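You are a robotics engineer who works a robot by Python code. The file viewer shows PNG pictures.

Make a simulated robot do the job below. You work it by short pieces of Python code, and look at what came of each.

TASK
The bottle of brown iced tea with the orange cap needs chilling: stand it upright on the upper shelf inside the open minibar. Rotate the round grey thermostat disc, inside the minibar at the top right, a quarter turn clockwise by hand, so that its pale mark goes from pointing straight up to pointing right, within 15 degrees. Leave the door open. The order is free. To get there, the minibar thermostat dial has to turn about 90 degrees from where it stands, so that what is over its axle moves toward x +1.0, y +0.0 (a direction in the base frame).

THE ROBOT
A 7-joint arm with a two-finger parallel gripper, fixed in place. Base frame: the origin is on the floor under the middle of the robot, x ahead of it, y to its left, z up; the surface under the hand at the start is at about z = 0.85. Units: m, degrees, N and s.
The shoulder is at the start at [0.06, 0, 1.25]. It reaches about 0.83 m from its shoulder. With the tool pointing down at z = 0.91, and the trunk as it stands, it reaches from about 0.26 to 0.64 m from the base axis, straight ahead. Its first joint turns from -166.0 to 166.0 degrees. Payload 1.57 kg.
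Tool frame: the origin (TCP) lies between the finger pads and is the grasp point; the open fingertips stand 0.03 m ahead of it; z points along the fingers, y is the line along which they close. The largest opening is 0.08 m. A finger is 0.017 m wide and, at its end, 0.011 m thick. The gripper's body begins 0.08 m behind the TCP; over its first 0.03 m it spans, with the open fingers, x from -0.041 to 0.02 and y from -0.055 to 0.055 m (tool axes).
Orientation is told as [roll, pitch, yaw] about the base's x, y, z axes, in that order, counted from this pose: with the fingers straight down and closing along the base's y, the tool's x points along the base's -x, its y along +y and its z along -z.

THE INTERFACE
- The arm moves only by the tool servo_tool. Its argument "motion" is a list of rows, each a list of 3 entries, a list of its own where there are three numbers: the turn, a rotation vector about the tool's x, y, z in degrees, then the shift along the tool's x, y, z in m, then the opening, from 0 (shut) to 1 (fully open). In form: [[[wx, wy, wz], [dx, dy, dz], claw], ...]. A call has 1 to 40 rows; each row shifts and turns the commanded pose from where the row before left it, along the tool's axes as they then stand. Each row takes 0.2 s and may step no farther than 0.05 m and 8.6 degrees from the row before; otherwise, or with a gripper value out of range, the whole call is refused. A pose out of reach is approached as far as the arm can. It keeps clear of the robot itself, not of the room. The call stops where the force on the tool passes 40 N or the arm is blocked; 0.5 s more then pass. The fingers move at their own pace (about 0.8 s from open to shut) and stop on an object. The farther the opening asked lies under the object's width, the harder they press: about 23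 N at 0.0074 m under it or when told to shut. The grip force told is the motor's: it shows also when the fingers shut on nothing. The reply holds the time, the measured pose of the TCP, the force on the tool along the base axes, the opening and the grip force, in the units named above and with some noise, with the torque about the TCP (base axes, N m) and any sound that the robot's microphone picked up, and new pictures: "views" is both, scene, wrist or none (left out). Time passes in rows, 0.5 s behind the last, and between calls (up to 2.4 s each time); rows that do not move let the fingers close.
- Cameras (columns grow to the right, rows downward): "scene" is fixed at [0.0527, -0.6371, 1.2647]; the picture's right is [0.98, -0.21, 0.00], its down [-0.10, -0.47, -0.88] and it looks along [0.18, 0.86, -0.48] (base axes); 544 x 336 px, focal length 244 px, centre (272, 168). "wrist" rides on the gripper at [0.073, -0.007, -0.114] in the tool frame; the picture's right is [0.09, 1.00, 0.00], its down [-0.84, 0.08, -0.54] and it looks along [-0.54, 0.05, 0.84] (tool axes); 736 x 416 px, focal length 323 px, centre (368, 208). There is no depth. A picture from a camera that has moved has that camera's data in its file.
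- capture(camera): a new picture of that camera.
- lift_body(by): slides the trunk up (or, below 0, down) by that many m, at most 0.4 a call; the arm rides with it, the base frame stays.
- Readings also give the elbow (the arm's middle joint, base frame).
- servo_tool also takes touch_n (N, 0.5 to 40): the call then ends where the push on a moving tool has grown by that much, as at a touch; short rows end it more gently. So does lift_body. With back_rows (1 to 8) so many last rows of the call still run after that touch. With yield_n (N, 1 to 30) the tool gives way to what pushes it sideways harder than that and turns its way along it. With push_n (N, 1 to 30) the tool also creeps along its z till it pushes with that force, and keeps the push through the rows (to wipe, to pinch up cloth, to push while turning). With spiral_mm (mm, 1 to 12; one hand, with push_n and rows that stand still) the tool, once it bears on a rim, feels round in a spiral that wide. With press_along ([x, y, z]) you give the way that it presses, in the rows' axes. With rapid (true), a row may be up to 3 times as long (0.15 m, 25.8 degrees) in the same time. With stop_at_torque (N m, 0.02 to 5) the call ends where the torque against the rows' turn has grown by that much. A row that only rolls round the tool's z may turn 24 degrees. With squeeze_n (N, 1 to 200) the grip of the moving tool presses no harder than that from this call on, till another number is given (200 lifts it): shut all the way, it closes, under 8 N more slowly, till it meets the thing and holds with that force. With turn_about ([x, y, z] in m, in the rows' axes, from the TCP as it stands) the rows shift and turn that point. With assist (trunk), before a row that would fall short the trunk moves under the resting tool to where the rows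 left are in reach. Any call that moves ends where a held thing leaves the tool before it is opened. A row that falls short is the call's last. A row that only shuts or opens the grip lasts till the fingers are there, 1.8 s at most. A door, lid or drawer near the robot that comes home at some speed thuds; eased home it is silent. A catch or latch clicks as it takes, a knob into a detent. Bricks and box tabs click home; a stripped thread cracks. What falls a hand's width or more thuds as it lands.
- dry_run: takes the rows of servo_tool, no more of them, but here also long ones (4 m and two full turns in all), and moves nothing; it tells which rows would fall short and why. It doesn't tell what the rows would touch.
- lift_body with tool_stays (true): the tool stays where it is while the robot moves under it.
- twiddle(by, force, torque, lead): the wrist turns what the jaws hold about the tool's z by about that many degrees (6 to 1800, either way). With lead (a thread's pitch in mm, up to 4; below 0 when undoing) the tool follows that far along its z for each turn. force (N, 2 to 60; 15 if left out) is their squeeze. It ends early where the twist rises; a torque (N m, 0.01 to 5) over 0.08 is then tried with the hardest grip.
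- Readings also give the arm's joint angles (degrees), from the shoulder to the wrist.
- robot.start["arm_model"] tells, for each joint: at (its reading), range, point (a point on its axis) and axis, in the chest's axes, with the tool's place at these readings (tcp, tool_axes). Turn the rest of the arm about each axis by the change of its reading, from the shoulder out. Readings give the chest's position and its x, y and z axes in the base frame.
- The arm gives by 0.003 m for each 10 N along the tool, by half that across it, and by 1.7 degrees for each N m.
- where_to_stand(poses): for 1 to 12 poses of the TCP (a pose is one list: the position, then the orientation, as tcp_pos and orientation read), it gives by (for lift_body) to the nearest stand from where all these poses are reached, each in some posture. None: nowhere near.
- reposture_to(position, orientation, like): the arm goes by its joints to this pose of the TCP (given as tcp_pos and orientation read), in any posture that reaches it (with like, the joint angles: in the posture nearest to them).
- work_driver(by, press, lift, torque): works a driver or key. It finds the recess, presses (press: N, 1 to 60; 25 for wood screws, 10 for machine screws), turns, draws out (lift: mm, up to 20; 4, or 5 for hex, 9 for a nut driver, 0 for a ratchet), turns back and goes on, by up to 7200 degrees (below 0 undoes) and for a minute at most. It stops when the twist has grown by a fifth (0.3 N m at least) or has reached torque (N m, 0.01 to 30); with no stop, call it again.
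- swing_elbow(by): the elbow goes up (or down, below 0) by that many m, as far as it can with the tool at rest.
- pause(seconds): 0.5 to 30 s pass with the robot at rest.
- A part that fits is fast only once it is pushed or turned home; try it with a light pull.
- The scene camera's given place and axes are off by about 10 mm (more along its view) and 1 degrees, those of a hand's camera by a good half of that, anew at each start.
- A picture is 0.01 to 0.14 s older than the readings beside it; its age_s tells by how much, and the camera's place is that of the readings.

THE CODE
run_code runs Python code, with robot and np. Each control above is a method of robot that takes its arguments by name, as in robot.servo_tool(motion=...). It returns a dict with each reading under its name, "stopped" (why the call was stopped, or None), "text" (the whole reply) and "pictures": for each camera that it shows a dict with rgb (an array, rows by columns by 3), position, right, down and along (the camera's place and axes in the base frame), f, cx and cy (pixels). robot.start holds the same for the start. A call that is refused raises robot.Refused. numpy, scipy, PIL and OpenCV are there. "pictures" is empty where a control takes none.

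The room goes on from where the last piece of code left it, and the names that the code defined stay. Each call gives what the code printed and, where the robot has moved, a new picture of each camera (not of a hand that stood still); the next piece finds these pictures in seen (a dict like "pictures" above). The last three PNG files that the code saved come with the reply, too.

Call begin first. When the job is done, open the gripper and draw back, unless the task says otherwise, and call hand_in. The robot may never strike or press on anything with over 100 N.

Request:
begin()

```text
The code runs in /workdir/runs/start0.
clock: 0.0
tcp_pos: [0.2117, 0.4439, 1.1241]
orientation: [0.0, 0.0, 0.1]
force: [0.1, -0.1, 0.9]
ft_torque: [0.01, -0.01, -0.01]
grip_width: 0.0801
grip_force: 0.0
joint angles: [-110.1, 82.9, 64.1, 86.3, -80.3, -115.2, 27.6]
elbow: [-0.0158, 0.2924, 1.228]
trunk travel left (down, up): [-0.625, 0.365]
chest position: [0.0005, 0.0006, 1.2494]
chest axes: [[1.0, 0.0, 0.0], [0.0, 1.0, 0.0], [0.0, 0.0, 1.0]]
at 0 s; pictures: scene, wrist
```

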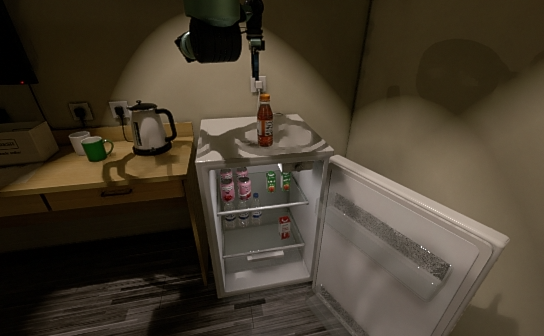

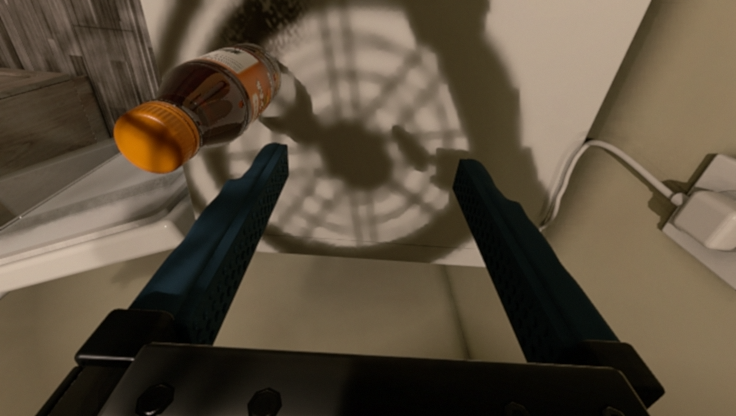

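```python
import numpy as np, cv2
from PIL import Image
s=robot.start
for k,v in s.items():
    if k!='pictures': print(k,v)
for c,p in s['pictures'].items():
    print(c,{k:v for k,v in p.items() if k!='rgb'})
im=s['pictures']['scene']['rgb']
Image.fromarray(im[70:320,170:400]).resize((920,1000),Image.BICUBIC).save('a.png')
```

```text
stopped None
text clock: 0.0
tcp_pos: [0.2117, 0.4439, 1.1241]
orientation: [0.0, 0.0, 0.1]
force: [0.1, -0.1, 0.9]
ft_torque: [0.01, -0.01, -0.01]
grip_width: 0.0801
grip_force: 0.0
joint angles: [-110.1, 82.9, 64.1, 86.3, -80.3, -115.2, 27.6]
elbow: [-0.0158, 0.2924, 1.228]
trunk travel left (down, up): [-0.625, 0.365]
chest position: [0.0005, 0.0006, 1.2494]
chest axes: [[1.0, 0.0, 0.0], [0.0, 1.0, 0.0], [0.0, 0.0, 1.0]]
clock 0.0
tcp_pos [0.2117, 0.4439, 1.1241]
orientation [0.0, 0.0, 0.1]
force [0.1, -0.1, 0.9]
ft_torque [0.01, -0.01, -0.01]
grip_width 0.0801
grip_force 0.0
joint angles [-110.1, 82.9, 64.1, 86.3, -80.3, -115.2, 27.6]
elbow [-0.0158, 0.2924, 1.228]
trunk travel left (down, up) [-0.625, 0.365]
chest position [0.0005, 0.0006, 1.2494]
chest axes [[1.0, 0.0, 0.0], [0.0, 1.0, 0.0], [0.0, 0.0, 1.0]]
arm_model {'at': [-110.12, 82.87, 64.09, 86.33, -80.33, -115.17, 27.63], 'range': [[-164.0, 164.0], [-66.0, 124.0], [-147.0, 147.0], [2.0, 147.0], [-164.0, 164.0], [-115.0, 115.0], [-172.0, 172.0]], 'point': [[0.06, 0.0, 0.09], [0.06, 0.0, 0.0], [0.0293, 0.0839, -0.0112], [-0.0174, 0.2904, -0.0241], [0.0477, 0.3581, 0.0121], [0.2114, 0.4436, 0.0987], [0.2114, 0.4436, 0.0287]], 'axis': [[0.0, 0.0, -1.0], [0.939, 0.3439, 0.0], [-0.3413, 0.9317, -0.1241], [0.4486, 0.0454, -0.8926], [0.8024, 0.4192, 0.4247], [0.4633, -0.8862, -0.0005], [-0.0008, 0.0002, -1.0]], 'slides': [False, False, False, False, False, False, False], 'tcp': [0.2112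, 0.4436, -0.1263], 'tool_axes': [[-1.0, 0.0006, 0.0008], [0.0006, 1.0, 0.0002], [-0.0008, 0.0002, -1.0]]}
scene {'position': array([ 0.0527, -0.6371,  1.2647]), 'right': array([ 0.9785, -0.206 ,  0.    ]), 'down': array([-0.0996, -0.4733, -0.8753]), 'along': array([ 0.1803,  0.8565, -0.4837]), 'f': 243.8, 'cx': 272.0, 'cy': 168.0, 'age_s': 0.109}
wrist {'position': array([0.1382, 0.4382, 1.2394]), 'right': array([-0.0918,  0.9958, -0.0013]), 'down': array([0.8368, 0.0778, 0.5419]), 'along': array([ 0.5397,  0.0488, -0.8404]), 'f': 323.0, 'cx': 368.0, 'cy': 208.0, 'age_s': 0.12}
at 0 s; pictures: a.png
```

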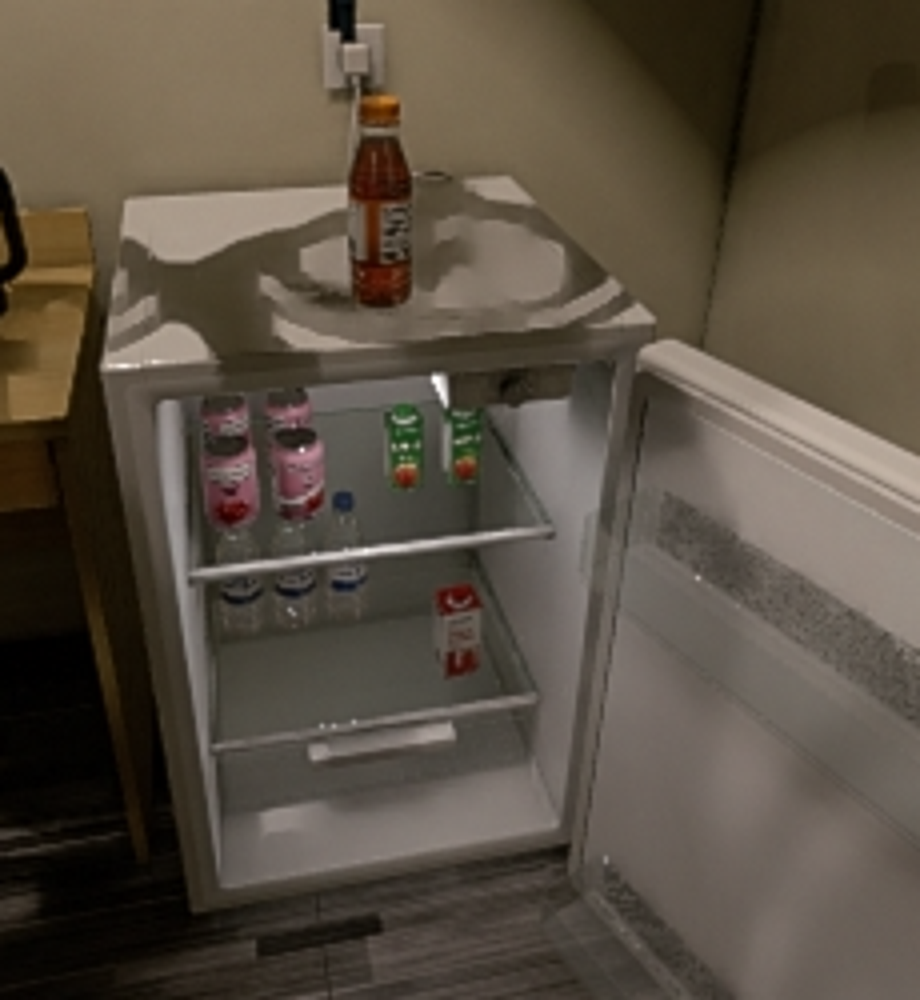

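```python
from scipy.spatial.transform import Rotation as Ro
np.set_printoptions(precision=4,suppress=True)
def ray(p,u,v):
    d=np.array(p['along'])+np.array(p['right'])*(u-p['cx'])/p['f']+np.array(p['down'])*(v-p['cy'])/p['f']
    return np.array(p['position']),d/np.linalg.norm(d)
def hit(p,u,v,ax,val):
    o,d=ray(p,u,v); return o+d*(val-o[ax])/d[ax]
def proj(p,X):
    d=np.array(X)-p['position']; z=d@p['along']
    return np.array([p['cx']+p['f']*(d@p['right'])/z,p['cy']+p['f']*(d@p['down'])/z])
def tri(obs):
    A=np.zeros((3,3));b=np.zeros(3)
    for p,u,v in obs:
        o,d=ray(p,u,v);M=np.eye(3)-np.outer(d,d);A+=M;b+=M@o
    X=np.linalg.solve(A,b)
    return X,[proj(p,X)-[u,v] for p,u,v in obs]
S0=s['pictures']['scene'];W0=s['pictures']['wrist']
def z4(u,v): return (170+u/4-.4,70+v/4-.4)
for n,uv in dict(fl=(104,370),fr=(655,322),bl=(126,199),br=(510,176),bot=(382,298)).items():
    print(n,hit(S0,*z4(*uv),2,0.85))
print('floor',hit(S0,*z4(193,912),2,0.0),hit(S0,*z4(570,843),2,0.0))
print(tri([(S0,*z4(380,99)),(W0,148,141)]))
print(hit(W0,590,137,2,.85),hit(W0,525,268,2,.85),hit(W0,195,225,2,.85),hit(W0,140,0,2,.85),hit(W0,650,0,2,.85))
for n,uv in dict(a=(655,345),b=(920,460)).items(): print(n,hit(S0,*z4(*uv),2,0.83))
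print(hit(S0,507,238,2,.83))
```

```text
fl [-0.0584  0.199   0.85  ]
fr [0.4816 0.1928 0.85  ]
bl [-0.0605  0.7194  0.85  ]
br [0.4888 0.7159 0.85  ]
bot [0.2219 0.31   0.85  ]
floor [-0.0672  0.23    0.    ] [0.4738 0.2248 0.    ]
(array([0.2221, 0.3137, 1.0567]), [array([-0.3557,  0.1987]), array([-0.1891,  2.5931])])
[0.2569 0.7286 0.85  ] [0.4803 0.726  0.85  ] [0.442  0.2076 0.85  ] [0.1597 0.2075 0.85  ] [0.1123 0.7221 0.85  ]
a [0.4789 0.181  0.83  ]
b [ 0.6013 -0.0639  0.83  ]
[ 0.7002 -0.3284  0.83  ]
at 0 s; pictures: none, as the robot has not moved
```

```python
from scipy.optimize import least_squares
AM=s['arm_model']; q0=np.array(AM['at']); PT=np.array(AM['point']); AX=np.array(AM['axis']); AX=AX/np.linalg.norm(AX,axis=1)[:,None]
RG=np.array(AM['range']); R0=np.diag([-1.,1,-1])
TA=np.array(AM['tool_axes']).T
def fk(q,cz):
    R=np.eye(3);t=np.zeros(3);pts=[]
    for i in range(7):
        pts.append(R@PT[i]+t)
        Ri=Ro.from_rotvec(AX[i]*np.radians(q[i]-q0[i])).as_matrix()
        t=t+R@(PT[i]-Ri@PT[i]);R=R@Ri
    c=np.array([0,0,cz])
    return R@np.array(AM['tcp'])+t+c,R@TA,np.array(pts)+c
def o2R(o): return Ro.from_euler('xyz',o,degrees=True).as_matrix()@R0
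def R2o(R):
    import warnings
    with warnings.catch_warnings():
        warnings.simplefilter('ignore')
        return Ro.from_matrix(R@R0.T).as_euler('xyz',degrees=True)
def mkR(z,x):
    z=np.array(z,float);z/=np.linalg.norm(z);x=np.array(x,float);x=x-z*(x@z);x/=np.linalg.norm(x)
    return np.column_stack([x,np.cross(z,x),z])
def ik(P,R,cz,qi,w=1e-4):
    def f(q):
        p,r,_=fk(q,cz)
        return np.r_[p-P,0.3*Ro.from_matrix(r@R.T).as_rotvec(),w*np.radians(q-qi)]
    r=least_squares(f,np.clip(qi,RG[:,0]+.1,RG[:,1]-.1),bounds=(RG[:,0],RG[:,1]),x_scale=50)
    return r.x,np.linalg.norm(r.fun[:6])
def iks(P,R,cz,n=30):
    out=[];rng=np.random.default_rng(0)
    for k in range(n):
        q,e=ik(np.array(P),R,cz,rng.uniform(RG[:,0],RG[:,1]))
        if e<1e-3: out.append(q)
    return out
print(fk(np.zeros(7),0)[2],fk(np.zeros(7),0)[:2])
for n,uv in dict(knob=(515,387),shl=(192,575),shr=(552,530),lo_l=(213,748),lo_r=(535,700),topin=(570,366)).items():
    print(n,[hit(S0,*z4(*uv),1,y) for y in (0.2,0.25,0.3)])
Rf=mkR([0,1,0],[0,0,1])
for P in ([0.222,0.312,0.94],[0.222,0.2,0.94],[0.25,0.12,0.7],[0.25,0.33,0.65],[0.36,0.25,0.76]):
    print(P,robot.where_to_stand(poses=[list(P)+list(R2o(Rf))])['text'])
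```

```text
[[ 0.06    0.      0.09  ]
 [ 0.06    0.      0.    ]
 [ 0.06   -0.     -0.09  ]
 [ 0.0902  0.     -0.3   ]
 [ 0.0599  0.0001 -0.396 ]
 [ 0.0599  0.0001 -0.6   ]
 [ 0.06    0.0001 -0.67  ]] (array([ 0.0599,  0.0001, -0.825 ]), array([[-1.    ,  0.0004,  0.0001],
       [ 0.0004,  1.    ,  0.0002],
       [-0.0001,  0.0002, -1.    ]]))
knob [array([0.3393, 0.2   , 0.7871]), array([0.3564, 0.25  , 0.7586]), array([0.3736, 0.3   , 0.7301])]
shl [array([-0.0054,  0.2   ,  0.6002]), array([-0.0089,  0.25  ,  0.5605]), array([-0.0124,  0.3   ,  0.5208])]
shr [array([0.3932, 0.2   , 0.5973]), array([0.4136, 0.25  , 0.5574]), array([0.4339, 0.3   , 0.5175])]
lo_l [array([-0.0086,  0.2   ,  0.3402]), array([-0.0123,  0.25  ,  0.285 ]), array([-0.0159,  0.3   ,  0.2298])]
lo_r [array([0.3904, 0.2   , 0.3325]), array([0.4105, 0.25  , 0.2768]), array([0.4307, 0.3   , 0.2211])]
topin [array([0.3972, 0.2   , 0.8052]), array([0.4178, 0.25  , 0.7777]), array([0.4384, 0.3   , 0.7503])]
[0.222, 0.312, 0.94] by: 0.0
[0.222, 0.2, 0.94] by: 0.0
[0.25, 0.12, 0.7] by: -0.2
[0.25, 0.33, 0.65] by: -0.2
[0.36, 0.25, 0.76] by: -0.2
at 0 s; pictures: scene, wrist
```

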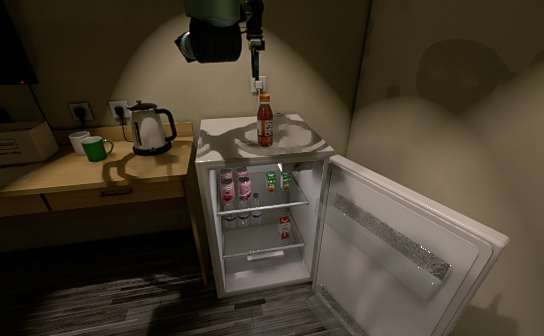

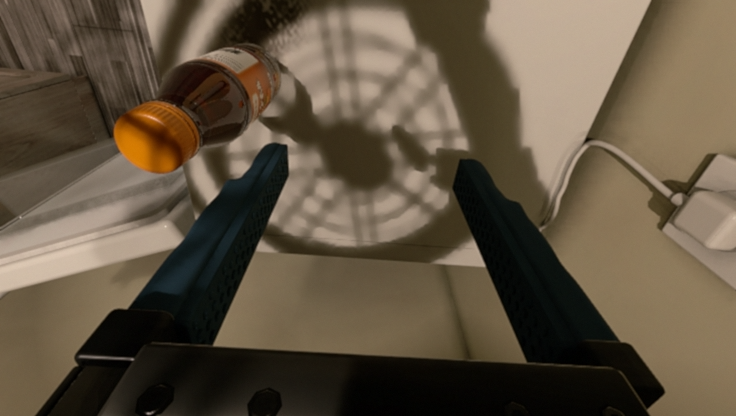

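```python
np.set_printoptions(precision=3,suppress=True,linewidth=160)
for P,cz in (([0.222,0.312,0.94],1.25),([0.222,0.12,0.94],1.25),([0.25,0.1,0.66],1.0),([0.25,0.33,0.65],1.0)):
    print(P,cz)
    L=iks(P,Rf,cz,24)
    L.sort(key=lambda q:(round(q[0]/20)))
    for q in L: print('  ',q.round(0),fk(q,cz)[2][3])
```

```text
[0.222, 0.312, 0.94] 1.25
   [-127.  -59.   36.  118.   41.   22.  172.] [ 0.221 -0.184  1.073]
   [-110.  -49.   36.  118.  -17.   18. -138.] [ 0.149 -0.19   1.033]
   [-121.   52.  144.  118.   54. -115.   73.] [-0.038  0.198  1.045]
   [-83. -37.  29. 118. -66.  33. -99.] [ 0.054 -0.158  0.993]
   [-34. -28.   3. 118.  92. -59.  90.] [-0.035 -0.067  0.972]
   [-38. -29.   6. 118. -87.  57. -90.] [-0.03  -0.075  0.972]
   [ -2. -30. -15. 118. -97.  74. -91.] [-0.065  0.003  0.976]
   [   6.  -31.  -20.  118. -100.   79.  -92.] [-0.07   0.024  0.979]
   [ -3. -30. -14. 118. -97.  74. -91.] [-0.064  0.     0.975]
   [ 15. -33. -24. 118.  77. -84.  87.] [-0.074  0.049  0.984]
   [  38.   68. -147.  118.   69.   35.  152.] [ 0.282 -0.152  1.113]
   [  38.   68. -147.  118. -112.  -35.  -28.] [ 0.281 -0.153  1.113]
   [  67.   50. -144.  118.   -6.   17. -147.] [ 0.161 -0.191  1.04 ]
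   [  52.   59. -144.  118. -135.  -23.  -11.] [ 0.226 -0.182  1.076]
   [  53.   59. -144.  118.   41.   22.  172.] [ 0.221 -0.184  1.073]
[0.222, 0.12, 0.94] 1.25
   [-79. -66.  35. 117. 151. -53.  53.] [ 0.025 -0.262  1.105]
   [ -52.  -49.   38.  117.  -57.   73. -104.] [-0.054 -0.178  1.035]
   [ -8. -31.  24. 117. -78. 103. -92.] [-0.068 -0.031  0.979]
   [   9.  -28.   14.  117.   97. -112.   90.] [-0.054  0.011  0.971]
   [ 10. -28.  14. 117. -84. 112. -90.] [-0.054  0.013  0.971]
   [ 12. -28.  13. 117. -84. 113. -90.] [-0.052  0.016  0.971]
   [ 14. -27.  12. 117. -85. 114. -90.] [-0.05   0.021  0.97 ]
   [  94.   70. -147.  117.  -19.   50. -136.] [ 0.055 -0.274  1.125]
   [ 108.   62. -143.  117.  -37.   57. -120.] [ 0.001 -0.247  1.087]
   [ 128.   49. -142.  117.  -57.   73. -104.] [-0.055 -0.177  1.035]
[0.25, 0.1, 0.66] 1.0
   [ -55.  -43.   44.  106.  -58.   79. -106.] [-0.03  -0.166  0.765]
   [-12. -24.  30. 106. -80. 106. -95.] [-0.032 -0.035  0.715]
   [  6. -21.  19. 106. -85. 114. -94.] [-0.02  -0.001  0.709]
   [  7. -21.  18. 106. -85. 114. -94.] [-0.02  -0.     0.709]
   [  9. -20.  17. 106. -86. 115. -94.] [-0.018  0.004  0.709]
   [   8.  -21.   18.  106.   94. -115.   86.] [-0.019  0.002  0.709]
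   [  7. -21.  18. 106. -86. 114. -94.] [-0.019  0.001  0.709]
   [  85.   71. -147.  106.   -7.   55. -145.] [ 0.101 -0.272  0.877]
   [  91.   67. -144.  106.  163.  -57.   43.] [ 0.073 -0.266  0.859]
   [ 104.   57. -139.  106.  -36.   63. -121.] [ 0.02  -0.238  0.819]
   [ 123.   44. -136.  106.  -56.   78. -106.] [-0.027 -0.172  0.768]
   [ 138.   35. -138.  106.  113.  -89.   80.] [-0.04  -0.119  0.742]
[0.25, 0.33, 0.65] 1.0
   [-138.  -57.   39.  105.   47.   30.  172.] [ 0.252 -0.145  0.818]
   [-116.  -43.   41.  105.  -15.   23. -139.] [ 0.161 -0.159  0.765]
   [-109.   51.  139.  105.   45. -115.   64.] [0.007 0.212 0.793]
   [ -86.  -29.   34.  105.  -63.   38. -104.] [ 0.067 -0.123  0.725]
   [-39. -21.   7. 105. -84.  58. -97.] [ 0.    -0.053  0.709]
   [ -0. -23. -19. 105. -95.  72. -97.] [-0.029  0.01   0.712]
   [ 10. -24. -24. 105. -98.  76. -97.] [-0.034  0.029  0.715]
   [ -3. -22. -17. 105. -94.  71. -96.] [-0.027  0.004  0.711]
   [  26.   67. -147.  105.   71.   44.  157.] [ 0.306 -0.104  0.86 ]
   [  27.   67. -147.  105. -109.  -44.  -22.] [ 0.306 -0.104  0.86 ]
   [ 11. -24. -25. 105.  81. -77.  83.] [-0.035  0.032  0.716]
   [  43.   56. -141.  105. -137.  -28.   -5.] [ 0.245 -0.148  0.813]
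   [  42.   57. -141.  105.   47.   30.  172.] [ 0.252 -0.145  0.818]
   [  60.   45. -138.  105.   -3.   23. -149.] [ 0.177 -0.16   0.773]
at 0 s; pictures: none, as the robot has not moved
```

```python
ST={}
def upd(r,show=True):
    ST['r']=r; ST['p']=np.array(r['tcp_pos']); ST['R']=o2R(r['orientation']); ST['q']=np.array(r['joint angles']); ST['cz']=r['chest position'][2]
    if show: print('p',ST['p'].round(4),'z',ST['R'][:,2],'x',ST['R'][:,0],'F',r['force'],'T',r['ft_torque'],'w',r['grip_width'],r['grip_force'],'\n   q',ST['q'],'elb',r['elbow'],'cz',ST['cz'],'stop',r['stopped'], [l for l in r['text'].split('\n') if 'sound' in l.lower() or 'heard' in l.lower()])
    return r
r=upd(robot.lift_body(by=0.25))
print(r['text'])
P=np.array([0.25,0.08,1.25])
q,e=ik(P,Rf,ST['cz'],np.array([-52,-49,38,117,-57,73,-104.]));print(q,e)
for t in np.linspace(0,1,11):
    qq=ST['q']*(1-t)+q*t;p,_,pts=fk(qq,ST['cz']);print(p,pts[3],pts[5])
```

```text
p [0.211 0.445 1.373] z [-0.002 -0.    -1.   ] x [-1.    -0.002  0.002] F [0.0, 0.3, 0.0] T [0.01, 0.01, 0.01] w 0.0801 0.2 
   q [-110.    82.7   63.8   86.4  -80.1 -115.4   27.6] elb [-0.0162, 0.2908, 1.4732] cz 1.4986 stop None []
clock: 3.6
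tcp_pos: [0.2114, 0.4447, 1.3734]
orientation: [0.0, 0.1, 0.1]
force: [0.0, 0.3, 0.0]
ft_torque: [0.01, 0.01, 0.01]
grip_width: 0.0801
grip_force: 0.2
joint angles: [-110.0, 82.7, 63.8, 86.4, -80.1, -115.4, 27.6]
elbow: [-0.0162, 0.2908, 1.4732]
trunk travel left (down, up): [-0.875, 0.115]
chest position: [-0.0009, 0.0011, 1.4986]
chest axes: [[1.0, 0.0, 0.0], [0.0, 1.0, -0.0001], [0.0, 0.0001, 1.0]]
[-56.37  -51.163  52.351 121.729 -50.733  76.155 -94.432] 2.0165179479390985e-08
[0.212 0.443 1.373] [-0.017  0.29   1.474] [0.212 0.443 1.598]
[0.334 0.42  1.314] [0.014 0.283 1.406] [0.252 0.425 1.524]
[0.445 0.371 1.291] [0.045 0.258 1.343] [0.292 0.389 1.455]
[0.527 0.313 1.295] [0.072 0.215 1.288] [0.326 0.338 1.393]
[0.574 0.261 1.315] [0.09  0.159 1.244] [0.351 0.274 1.341]
[0.586 0.223 1.334] [0.097 0.093 1.214] [0.365 0.202 1.299]
[0.567 0.198 1.34 ] [0.091 0.023 1.2  ] [0.366 0.126 1.268]
[0.519 0.179 1.327] [ 0.072 -0.046  1.201] [0.354 0.049 1.248]
[0.448 0.157 1.3  ] [ 0.041 -0.109  1.218] [ 0.329 -0.024  1.239]
[0.357 0.125 1.269] [ 0.001 -0.161  1.25 ] [ 0.294 -0.089  1.24 ]
[0.25 0.08 1.25] [-0.043 -0.198  1.296] [ 0.25  -0.145  1.25 ]
at 4 s; pictures: scene, wrist
```

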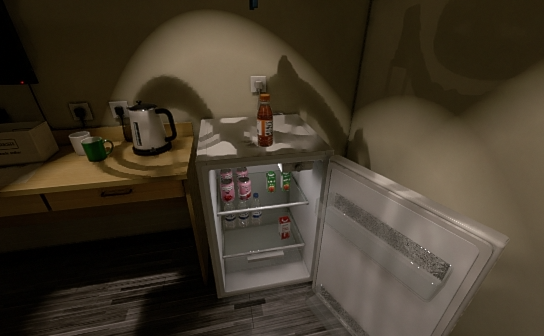

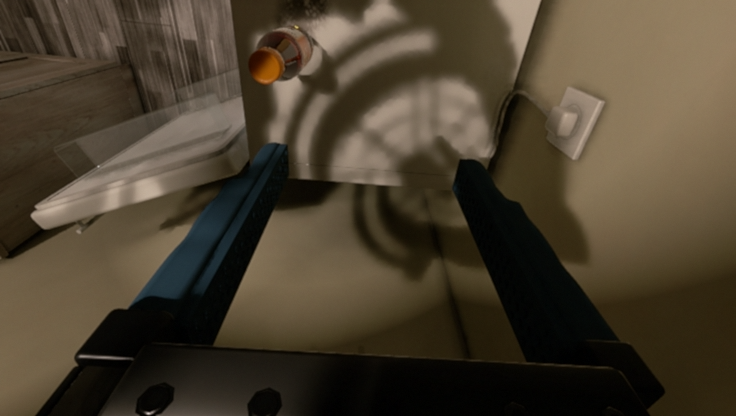

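```python
W1=seen['wrist'];S1=seen['scene']
print(tri([(W0,148,141),(W1,265,66),(S0,*z4(380,99))]))
print('corner',tri([(W1,452,290),(S1,358,90)]))
print([hit(W1,u,v,1,0.76) for u,v in ((428,200),(470,350))], hit(S1,371,0,1,.76),hit(S1,350,140,1,.76))
print([hit(W1,u,v,2,0.0) for u,v in ((128,62),(142,115),(0,260),(0,55))])
print([hit(W1,u,v,2,0.84) for u,v in ((35,212),(45,228),(245,150),(80,232))])
Image.fromarray(np.clip((W1['rgb']/255.)**0.6*255,0,255).astype(np.uint8)).resize((1472,832),Image.BICUBIC).save('a.png')
Image.fromarray(np.clip((S1['rgb']/255.)**0.55*255,0,255).astype(np.uint8)).resize((1360,840),Image.BICUBIC).save('b.png')
```

```text
(array([0.221, 0.316, 1.057]), [array([3.328, 1.051]), array([-1.534,  1.8  ]), array([-0.758,  0.097])])
corner (array([0.79 , 0.694, 0.941]), [array([-8.02 , 23.239]), array([-9.824,  6.379])])
[array([0.826, 0.76 , 0.315]), array([0.845, 0.76 , 1.004])] [0.874 0.76  1.417] [0.887 0.76  0.631]
[array([ 0.451, -0.554,  0.   ]), array([ 0.678, -0.559,  0.   ]), array([ 1.673, -1.673,  0.   ]), array([ 0.473, -1.08 ,  0.   ])]
[array([ 0.639, -0.319,  0.84 ]), array([ 0.687, -0.316,  0.84 ]), array([0.431, 0.202, 0.84 ]), array([ 0.691, -0.234,  0.84 ])]
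at 4 s; pictures: a.png, b.png
```

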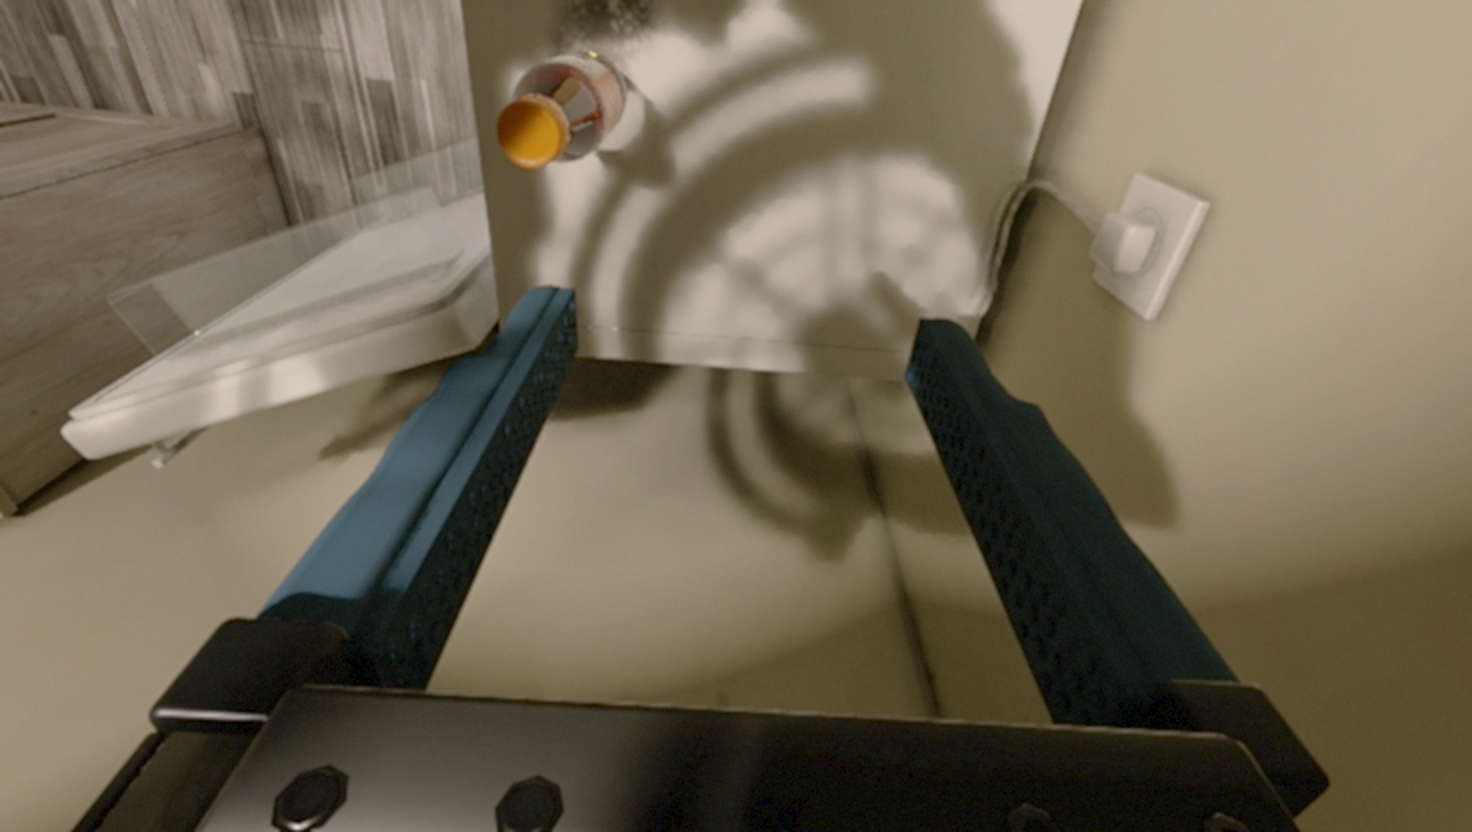

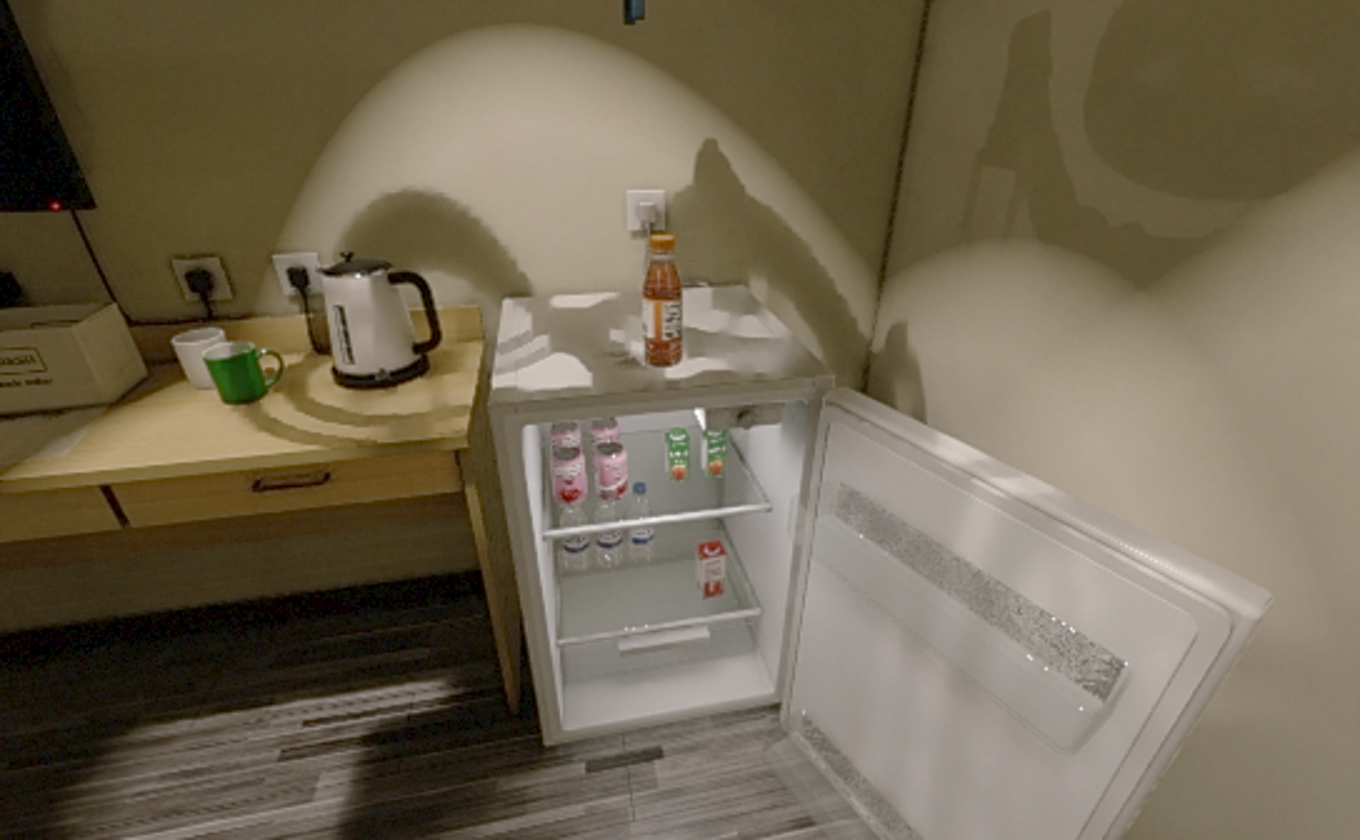

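```python
r=upd(robot.reposture_to(position=[0.25,0.08,1.25],orientation=[float(a) for a in R2o(Rf)],like=[float(a) for a in q]))
print(r['text'])
```

```text
p [0.25 0.08 1.25] z [0.002 1.    0.003] x [-0.    -0.003  1.   ] F [0.4, -0.1, -0.1] T [-0.02, 0.01, -0.01] w 0.0801 0.0 
   q [-55.  -49.7  52.3 121.4 -51.8  77.5 -93.7] elb [-0.0452, -0.1927, 1.2904] cz 1.4995 stop None []
clock: 12.5
tcp_pos: [0.2498, 0.08, 1.2502]
orientation: [172.5, 89.8, 82.4]
force: [0.4, -0.1, -0.1]
ft_torque: [-0.02, 0.01, -0.01]
grip_width: 0.0801
grip_force: 0.0
joint angles: [-55.0, -49.7, 52.3, 121.4, -51.8, 77.5, -93.7]
elbow: [-0.0452, -0.1927, 1.2904]
trunk travel left (down, up): [-0.875, 0.115]
chest position: [-0.0004, -0.001, 1.4995]
chest axes: [[1.0, 0.0, 0.0], [0.0, 1.0, 0.0], [0.0, 0.0, 1.0]]
at 12 s; pictures: scene, wrist
```

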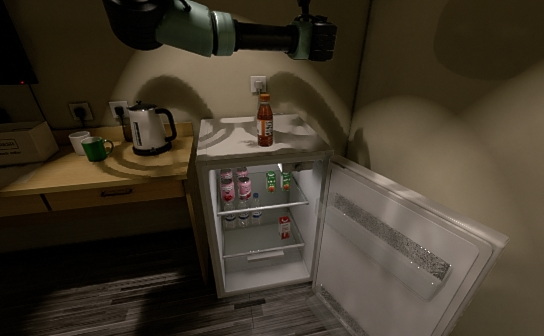

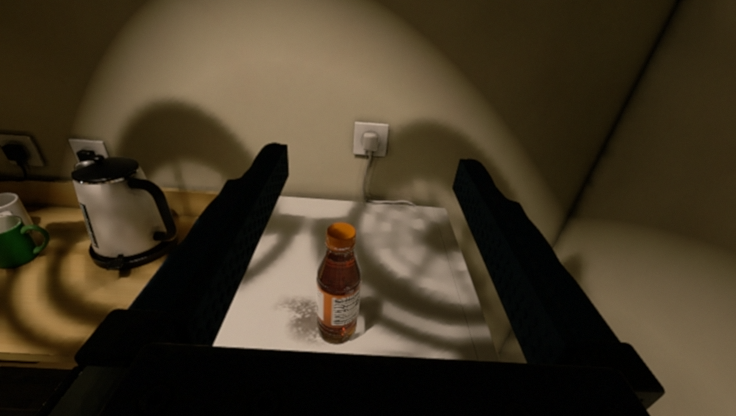

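```python
W2=seen['wrist'];S2=seen['scene']
r=upd(robot.lift_body(by=-0.27))
def cap(c='wrist'):
    r=robot.capture(camera=c); return r['pictures'][c]
def save(p,name,box=None,k=2,g=0.65):
    im=p['rgb']
    if box: im=im[box[1]:box[3],box[0]:box[2]]
    im=np.clip((im/255.)**g*255,0,255).astype(np.uint8)
    Image.fromarray(im).resize((int(im.shape[1]*k),int(im.shape[0]*k)),Image.BICUBIC).save(name)
W3=cap();save(W3,'a.png')
```

```text
p [0.251 0.08  0.981] z [-0.003  1.     0.005] x [-0.    -0.005  1.   ] F [1.2, -0.5, 0.1] T [0.01, 0.0, -0.02] w 0.0801 0.0 
   q [-55.7 -50.3  52.3 121.5 -51.3  77.  -94.1] elb [-0.0436, -0.1935, 1.0237] cz 1.2307 stop None []
at 16 s; pictures: scene, wrist, a.png
```

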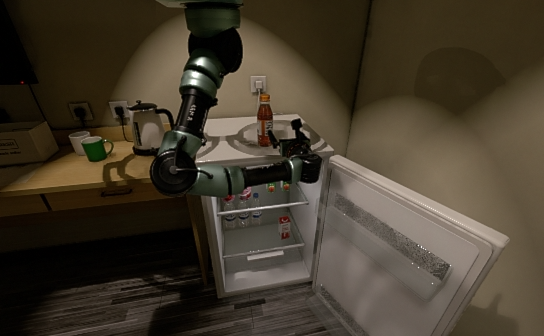

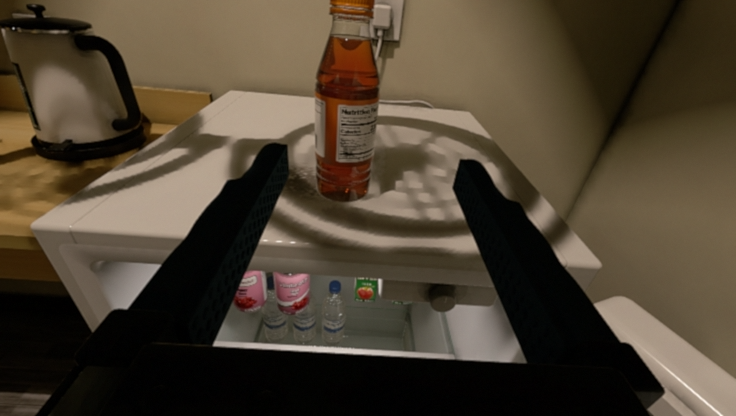

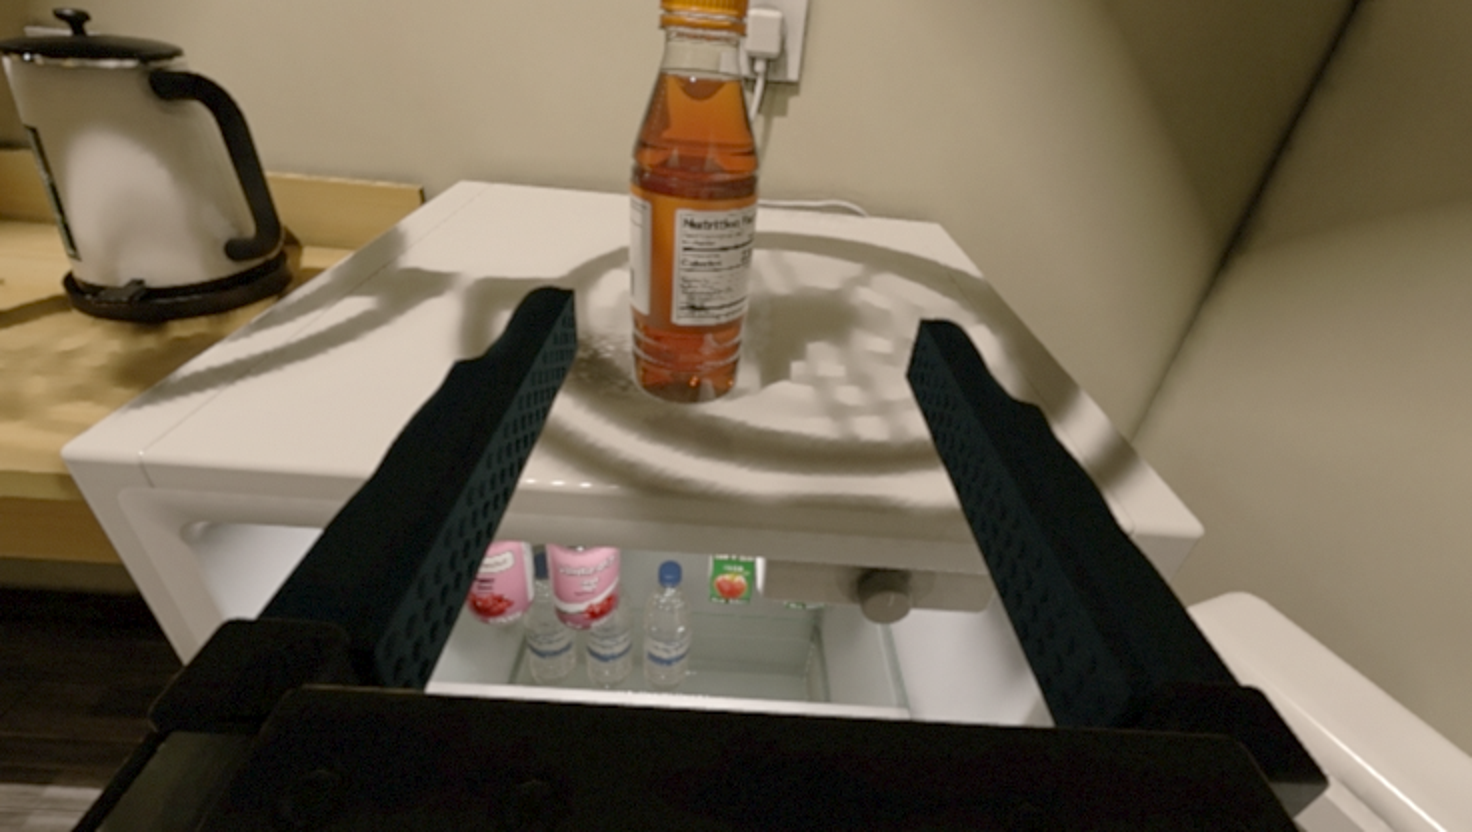

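```python
r=upd(robot.lift_body(by=-0.19))
W4=cap();save(W4,'a.png')
r=upd(robot.lift_body(by=-0.11))
W5=cap();save(W5,'b.png')
```

```text
p [0.25  0.08  0.792] z [-0.003  1.     0.005] x [-0.    -0.005  1.   ] F [0.1, 0.0, 0.1] T [0.03, 0.0, -0.03] w 0.0801 0.1 
   q [-55.7 -50.3  52.2 121.3 -51.3  77.  -94.2] elb [-0.0407, -0.1941, 0.8353] cz 1.0409 stop None []
p [0.25  0.079 0.681] z [-0.002  1.     0.003] x [ 0.    -0.003  1.   ] F [-0.1, 0.3, 0.1] T [-0.02, -0.01, 0.02] w 0.0801 0.0 
   q [-55.6 -50.2  52.1 121.  -51.4  77.1 -94.5] elb [-0.0444, -0.1931, 0.7262] cz 0.9318 stop None []
at 21 s; pictures: scene, wrist, a.png, b.png
```

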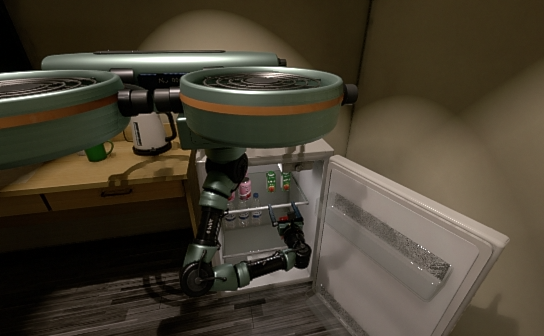

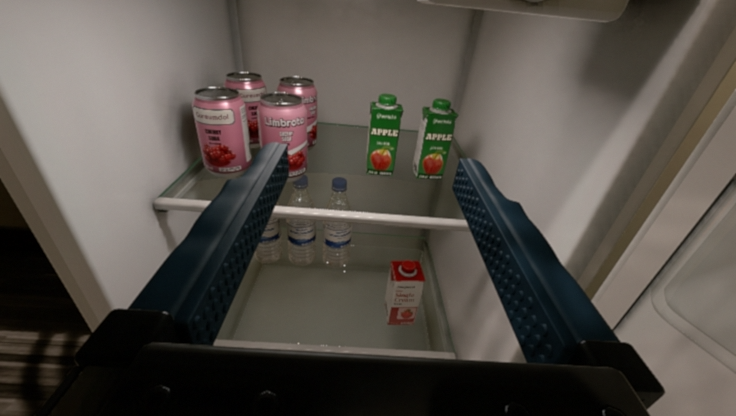

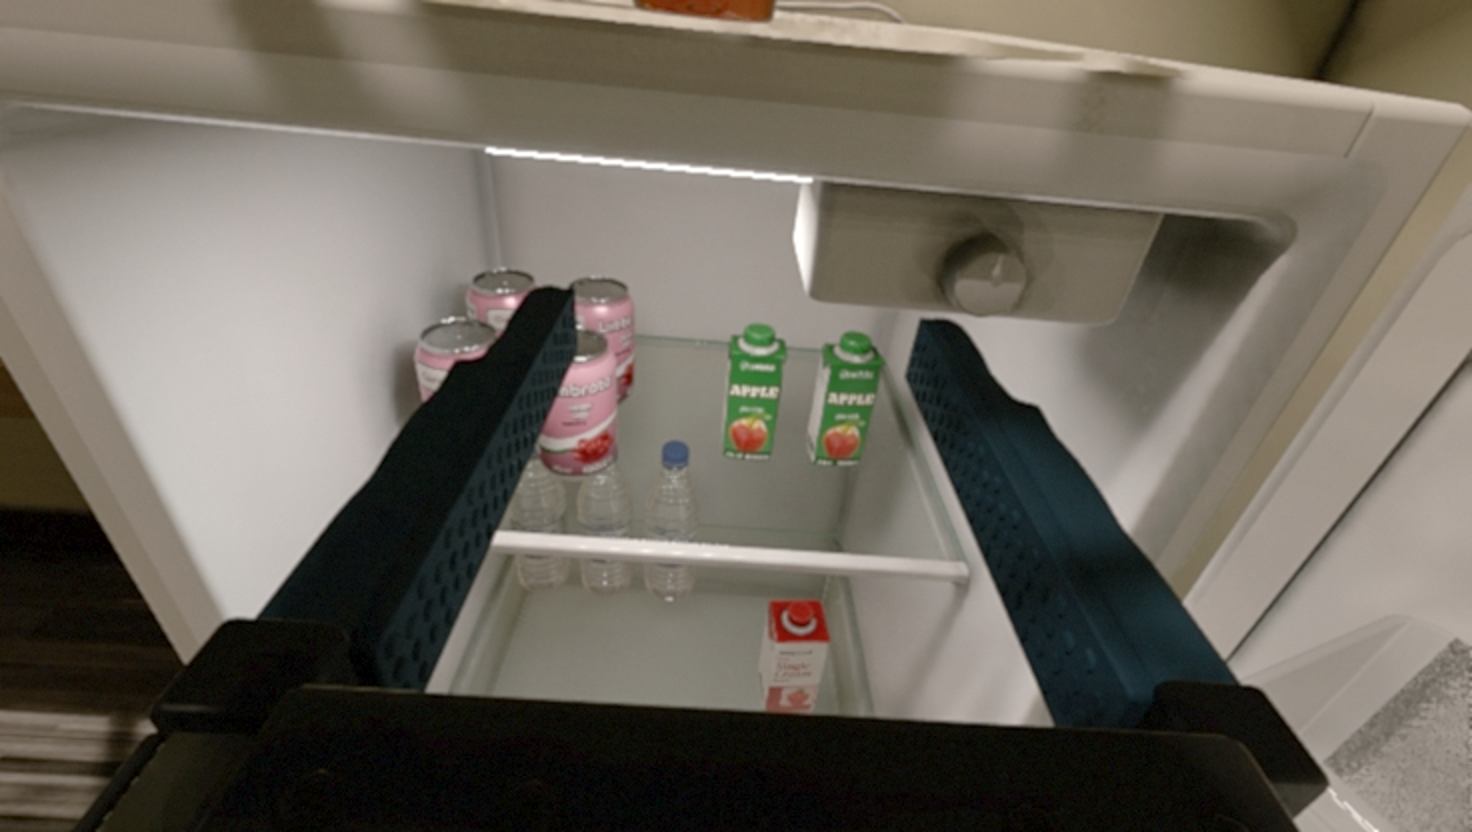

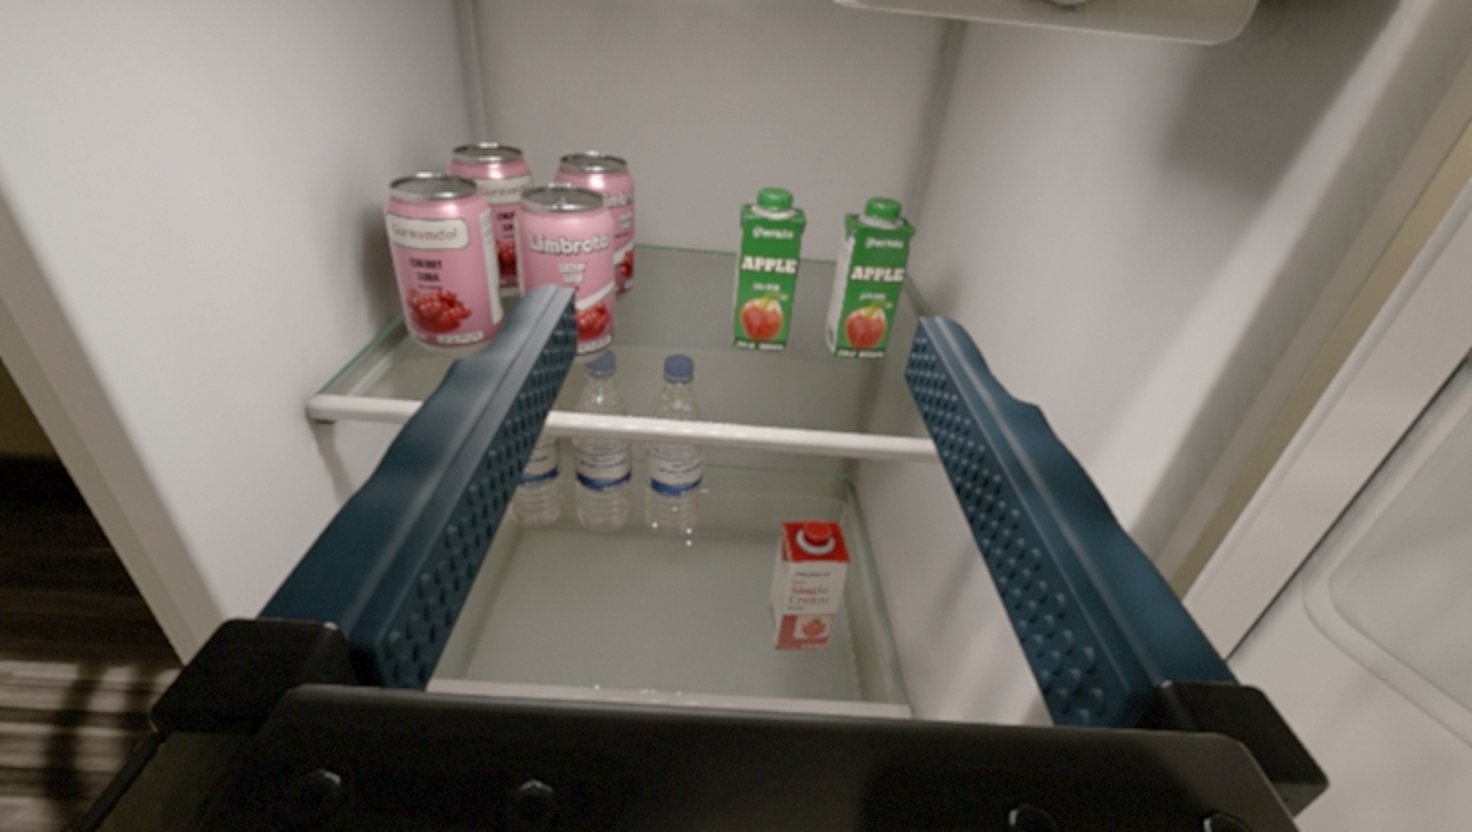

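```python
S5=seen['scene'];save(S5,'a.png',(0,20,400,220),3.5,0.6)
for y in (-0.2,-0.25,-0.3,-0.35): print(y,hit(S5,262,80,1,y),hit(S5,30,84,1,y),hit(S5,180,115,1,y),hit(S5,342,108,1,y))
print(proj(S5,[0.221,0.314,1.057]))
```

```text
-0.2 [ 0.127 -0.2    1.194] [-0.217 -0.2    1.2  ] [-0.018 -0.2    1.141] [ 0.285 -0.2    1.136]
-0.25 [ 0.119 -0.25   1.202] [-0.187 -0.25   1.207] [-0.01  -0.25   1.155] [ 0.258 -0.25   1.151]
-0.3 [ 0.11 -0.3   1.21] [-0.156 -0.3    1.215] [-0.002 -0.3    1.169] [ 0.232 -0.3    1.166]
-0.35 [ 0.102 -0.35   1.218] [-0.125 -0.35   1.222] [ 0.006 -0.35   1.183] [ 0.205 -0.35   1.18 ]
[263.943  94.476]
at 21 s; pictures: a.png
```

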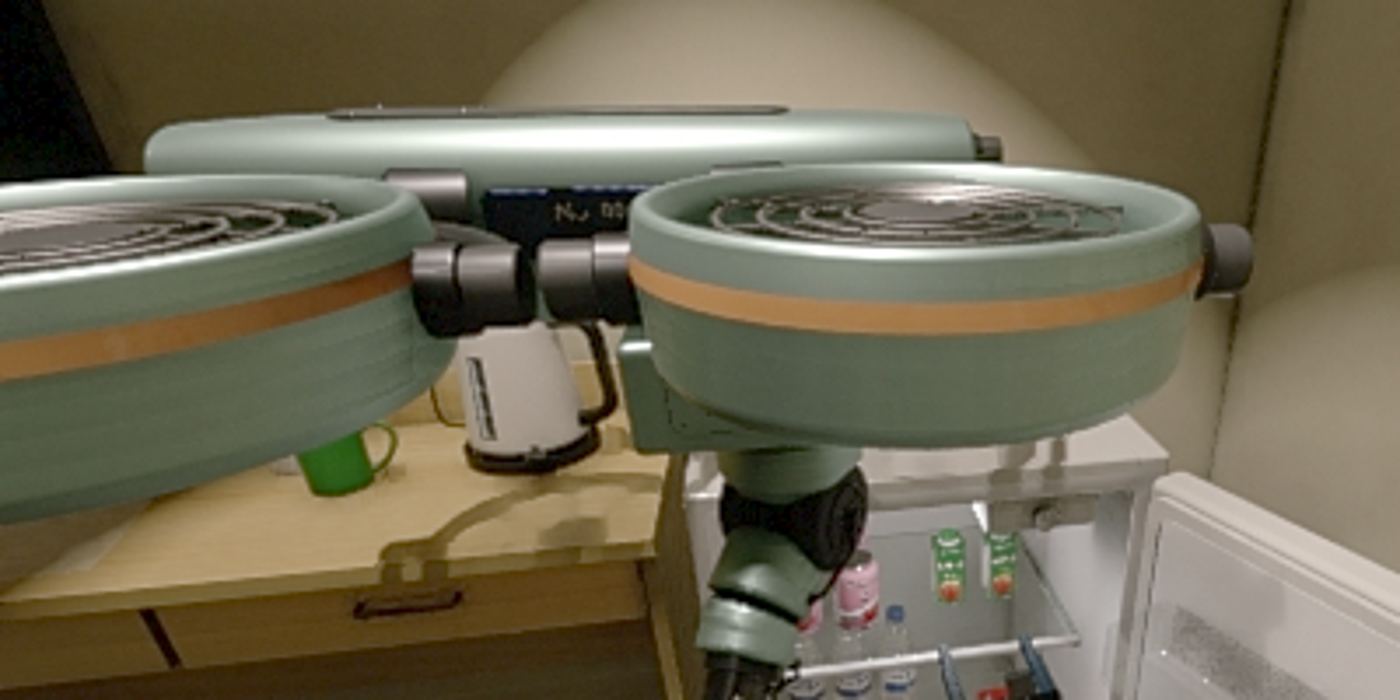

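```python
def o2(p,u,v,k=2): return (p,(u+.5)/k-.5,(v+.5)/k-.5)
def T(n,*obs):
    X,e=tri(obs);print(n,X.round(4),[x.round(1) for x in e]);return X
T('cap1',o2(W4,760,330),o2(W5,775,194))
T('c1bl',o2(W4,724,457),o2(W5,733,348),o2(W3,709,601))
T('c1br',o2(W4,771,460),o2(W5,785,350),o2(W3,750,603))
T('c2bl',o2(W4,815,464),o2(W5,836,356))
T('can back R top',o2(W4,599,290),o2(W5,594,162))
T('can front L top',o2(W4,458,333),o2(W5,434,186))
T('knob',o2(W4,990,282),o2(W3,886,605))
T('housing bl',o2(W4,812,298),o2(W5,840,5),o2(W3,765,598))
T('housing br',o2(W4,1112,320),o2(W5,1228,40),o2(W3,985,610))
T('shelf right end',o2(W4,965,572),(S0,*z4(552,530)))
T('shelf left end',o2(W5,312,408),(S0,*z4(192,575)))
T('top fr',o2(W3,1203,530),o2(W4,1472,112))
T('bottle cap',(W0,148,141),(W1,265,66),(W2,341,230))
for z in (0.53,0.54,0.55): print(z,hit(*o2(W4,700,555),2,z),hit(*o2(W5,700,433),2,z),hit(*o2(W3,700,703),2,z),hit(*o2(W5,700,250),2,z),hit(*o2(W5,563,197),2,z+0.115))
for y in (0.2,0.21,0.22,0.23,0.25): print(y,hit(*o2(W4,850,182),1,y),hit(*o2(W3,800,560),1,y))
print(hit(*o2(W3,64,455),2,.85),hit(*o2(W3,1203,530),2,.85),hit(*o2(W3,686,403),2,.85))
```

```text
cap1 [0.283 0.456 0.638] [array([-0.4, -0.1]), array([0.5, 0. ])]
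c1bl [0.264 0.44  0.517] [array([-0.1, -0.1]), array([1.1, 0.1]), array([-0.8, -0. ])]
c1br [0.307 0.439 0.519] [array([ 0.1, -0.4]), array([1.4, 0.4]), array([-1.1, -0. ])]
c2bl [0.346 0.436 0.52 ] [array([-0.1, -0. ]), array([ 0.1, -0. ])]
can back R top [0.139 0.519 0.635] [array([-0.5, -0. ]), array([ 0.5, -0. ])]
can front L top [0.049 0.42  0.631] [array([-0.3,  0. ]), array([ 0.4, -0. ])]
knob [0.354 0.215 0.778] [array([ 0., -0.]), array([-0., -0.])]
housing bl [0.285 0.234 0.757] [array([-1.9,  0.4]), array([8.5, 0. ]), array([-3.5, -0.7])]
housing br [0.422 0.234 0.759] [array([-1.1,  0.4]), array([ 3.3, -0.3]), array([-0.9, -0.7])]
shelf right end [0.443 0.311 0.515] [array([-3.9,  3. ]), array([ 0.9, -1.1])]
shelf left end [-0.014  0.325  0.504] [array([-0.4,  1.5]), array([ 0. , -0.4])]
top fr [0.495 0.206 0.855] [array([0.1, 0.1]), array([-0.2, -0. ])]
bottle cap [0.223 0.318 1.06 ] [array([4.7, 6. ]), array([-0.5,  3.9]), array([-5.9,  0.9])]
0.53 [0.248 0.302 0.53 ] [0.241 0.295 0.53 ] [0.261 0.313 0.53 ] [0.225 0.64  0.53 ] [0.147 0.369 0.645]
0.54 [0.248 0.292 0.54 ] [0.241 0.28  0.54 ] [0.261 0.306 0.54 ] [0.226 0.61  0.54 ] [0.156 0.332 0.655]
0.55 [0.248 0.282 0.55 ] [0.241 0.266 0.55 ] [0.26 0.3  0.55] [0.226 0.579 0.55 ] [0.165 0.295 0.665]
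0.2 [0.288 0.2   0.815] [0.298 0.2   0.823]
0.21 [0.29  0.21  0.813] [0.3   0.21  0.813]
0.22 [0.292 0.22  0.811] [0.302 0.22  0.803]
0.23 [0.293 0.23  0.808] [0.305 0.23  0.793]
0.25 [0.297 0.25  0.804] [0.309 0.25  0.774]
[-0.046  0.209  0.85 ] [0.501 0.213 0.85 ] [0.234 0.296 0.85 ]
at 21 s; pictures: none, as the robot has not moved
```

```python
ST['claw']=1.0
def rows_to(P,R=None,claw=None,step=0.02,astep=5,p0=None,Rs=None):
    p0=ST['p'] if p0 is None else p0; Rs=ST['R'] if Rs is None else Rs
    R=Rs if R is None else R; claw=ST['claw'] if claw is None else claw
    d=np.array(P,float)-p0; w=Ro.from_matrix(Rs.T@R).as_rotvec()
    n=int(max(1,np.ceil(np.linalg.norm(d)/step),np.ceil(np.degrees(np.linalg.norm(w))/astep)))
    rows=[];Rc=Rs.copy()
    for i in range(n):
        rows.append([[float(a) for a in np.degrees(w/n)],[float(a) for a in Rc.T@(d/n)],float(claw)])
        Rc=Rc@Ro.from_rotvec(w/n).as_matrix()
    return rows
def move(P,R=None,claw=None,step=0.02,astep=5,hold=1,**kw):
    rows=rows_to(P,R,claw,step,astep)
    if claw is not None: ST['claw']=claw
    rows+= [[[0,0,0],[0,0,0],float(ST['claw'])]]*hold
    assert len(rows)<=40
    return upd(robot.servo_tool(motion=rows,**kw))
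r=upd(robot.lift_body(by=0.1))
rows=rows_to([0.35,0.11,0.778],Rf)
print(robot.dry_run(motion=rows)['text'])
```

```text
p [0.251 0.08  0.779] z [-0.     1.     0.005] x [-0.    -0.005  1.   ] F [0.5, 0.5, 0.3] T [-0.02, -0.02, 0.01] w 0.0801 0.0 
   q [-55.6 -50.2  52.1 121.2 -51.4  77.  -94.3] elb [-0.0453, -0.1929, 0.8258] cz 1.0313 stop None []
every row is in reach
at 23 s; pictures: scene, wrist
```

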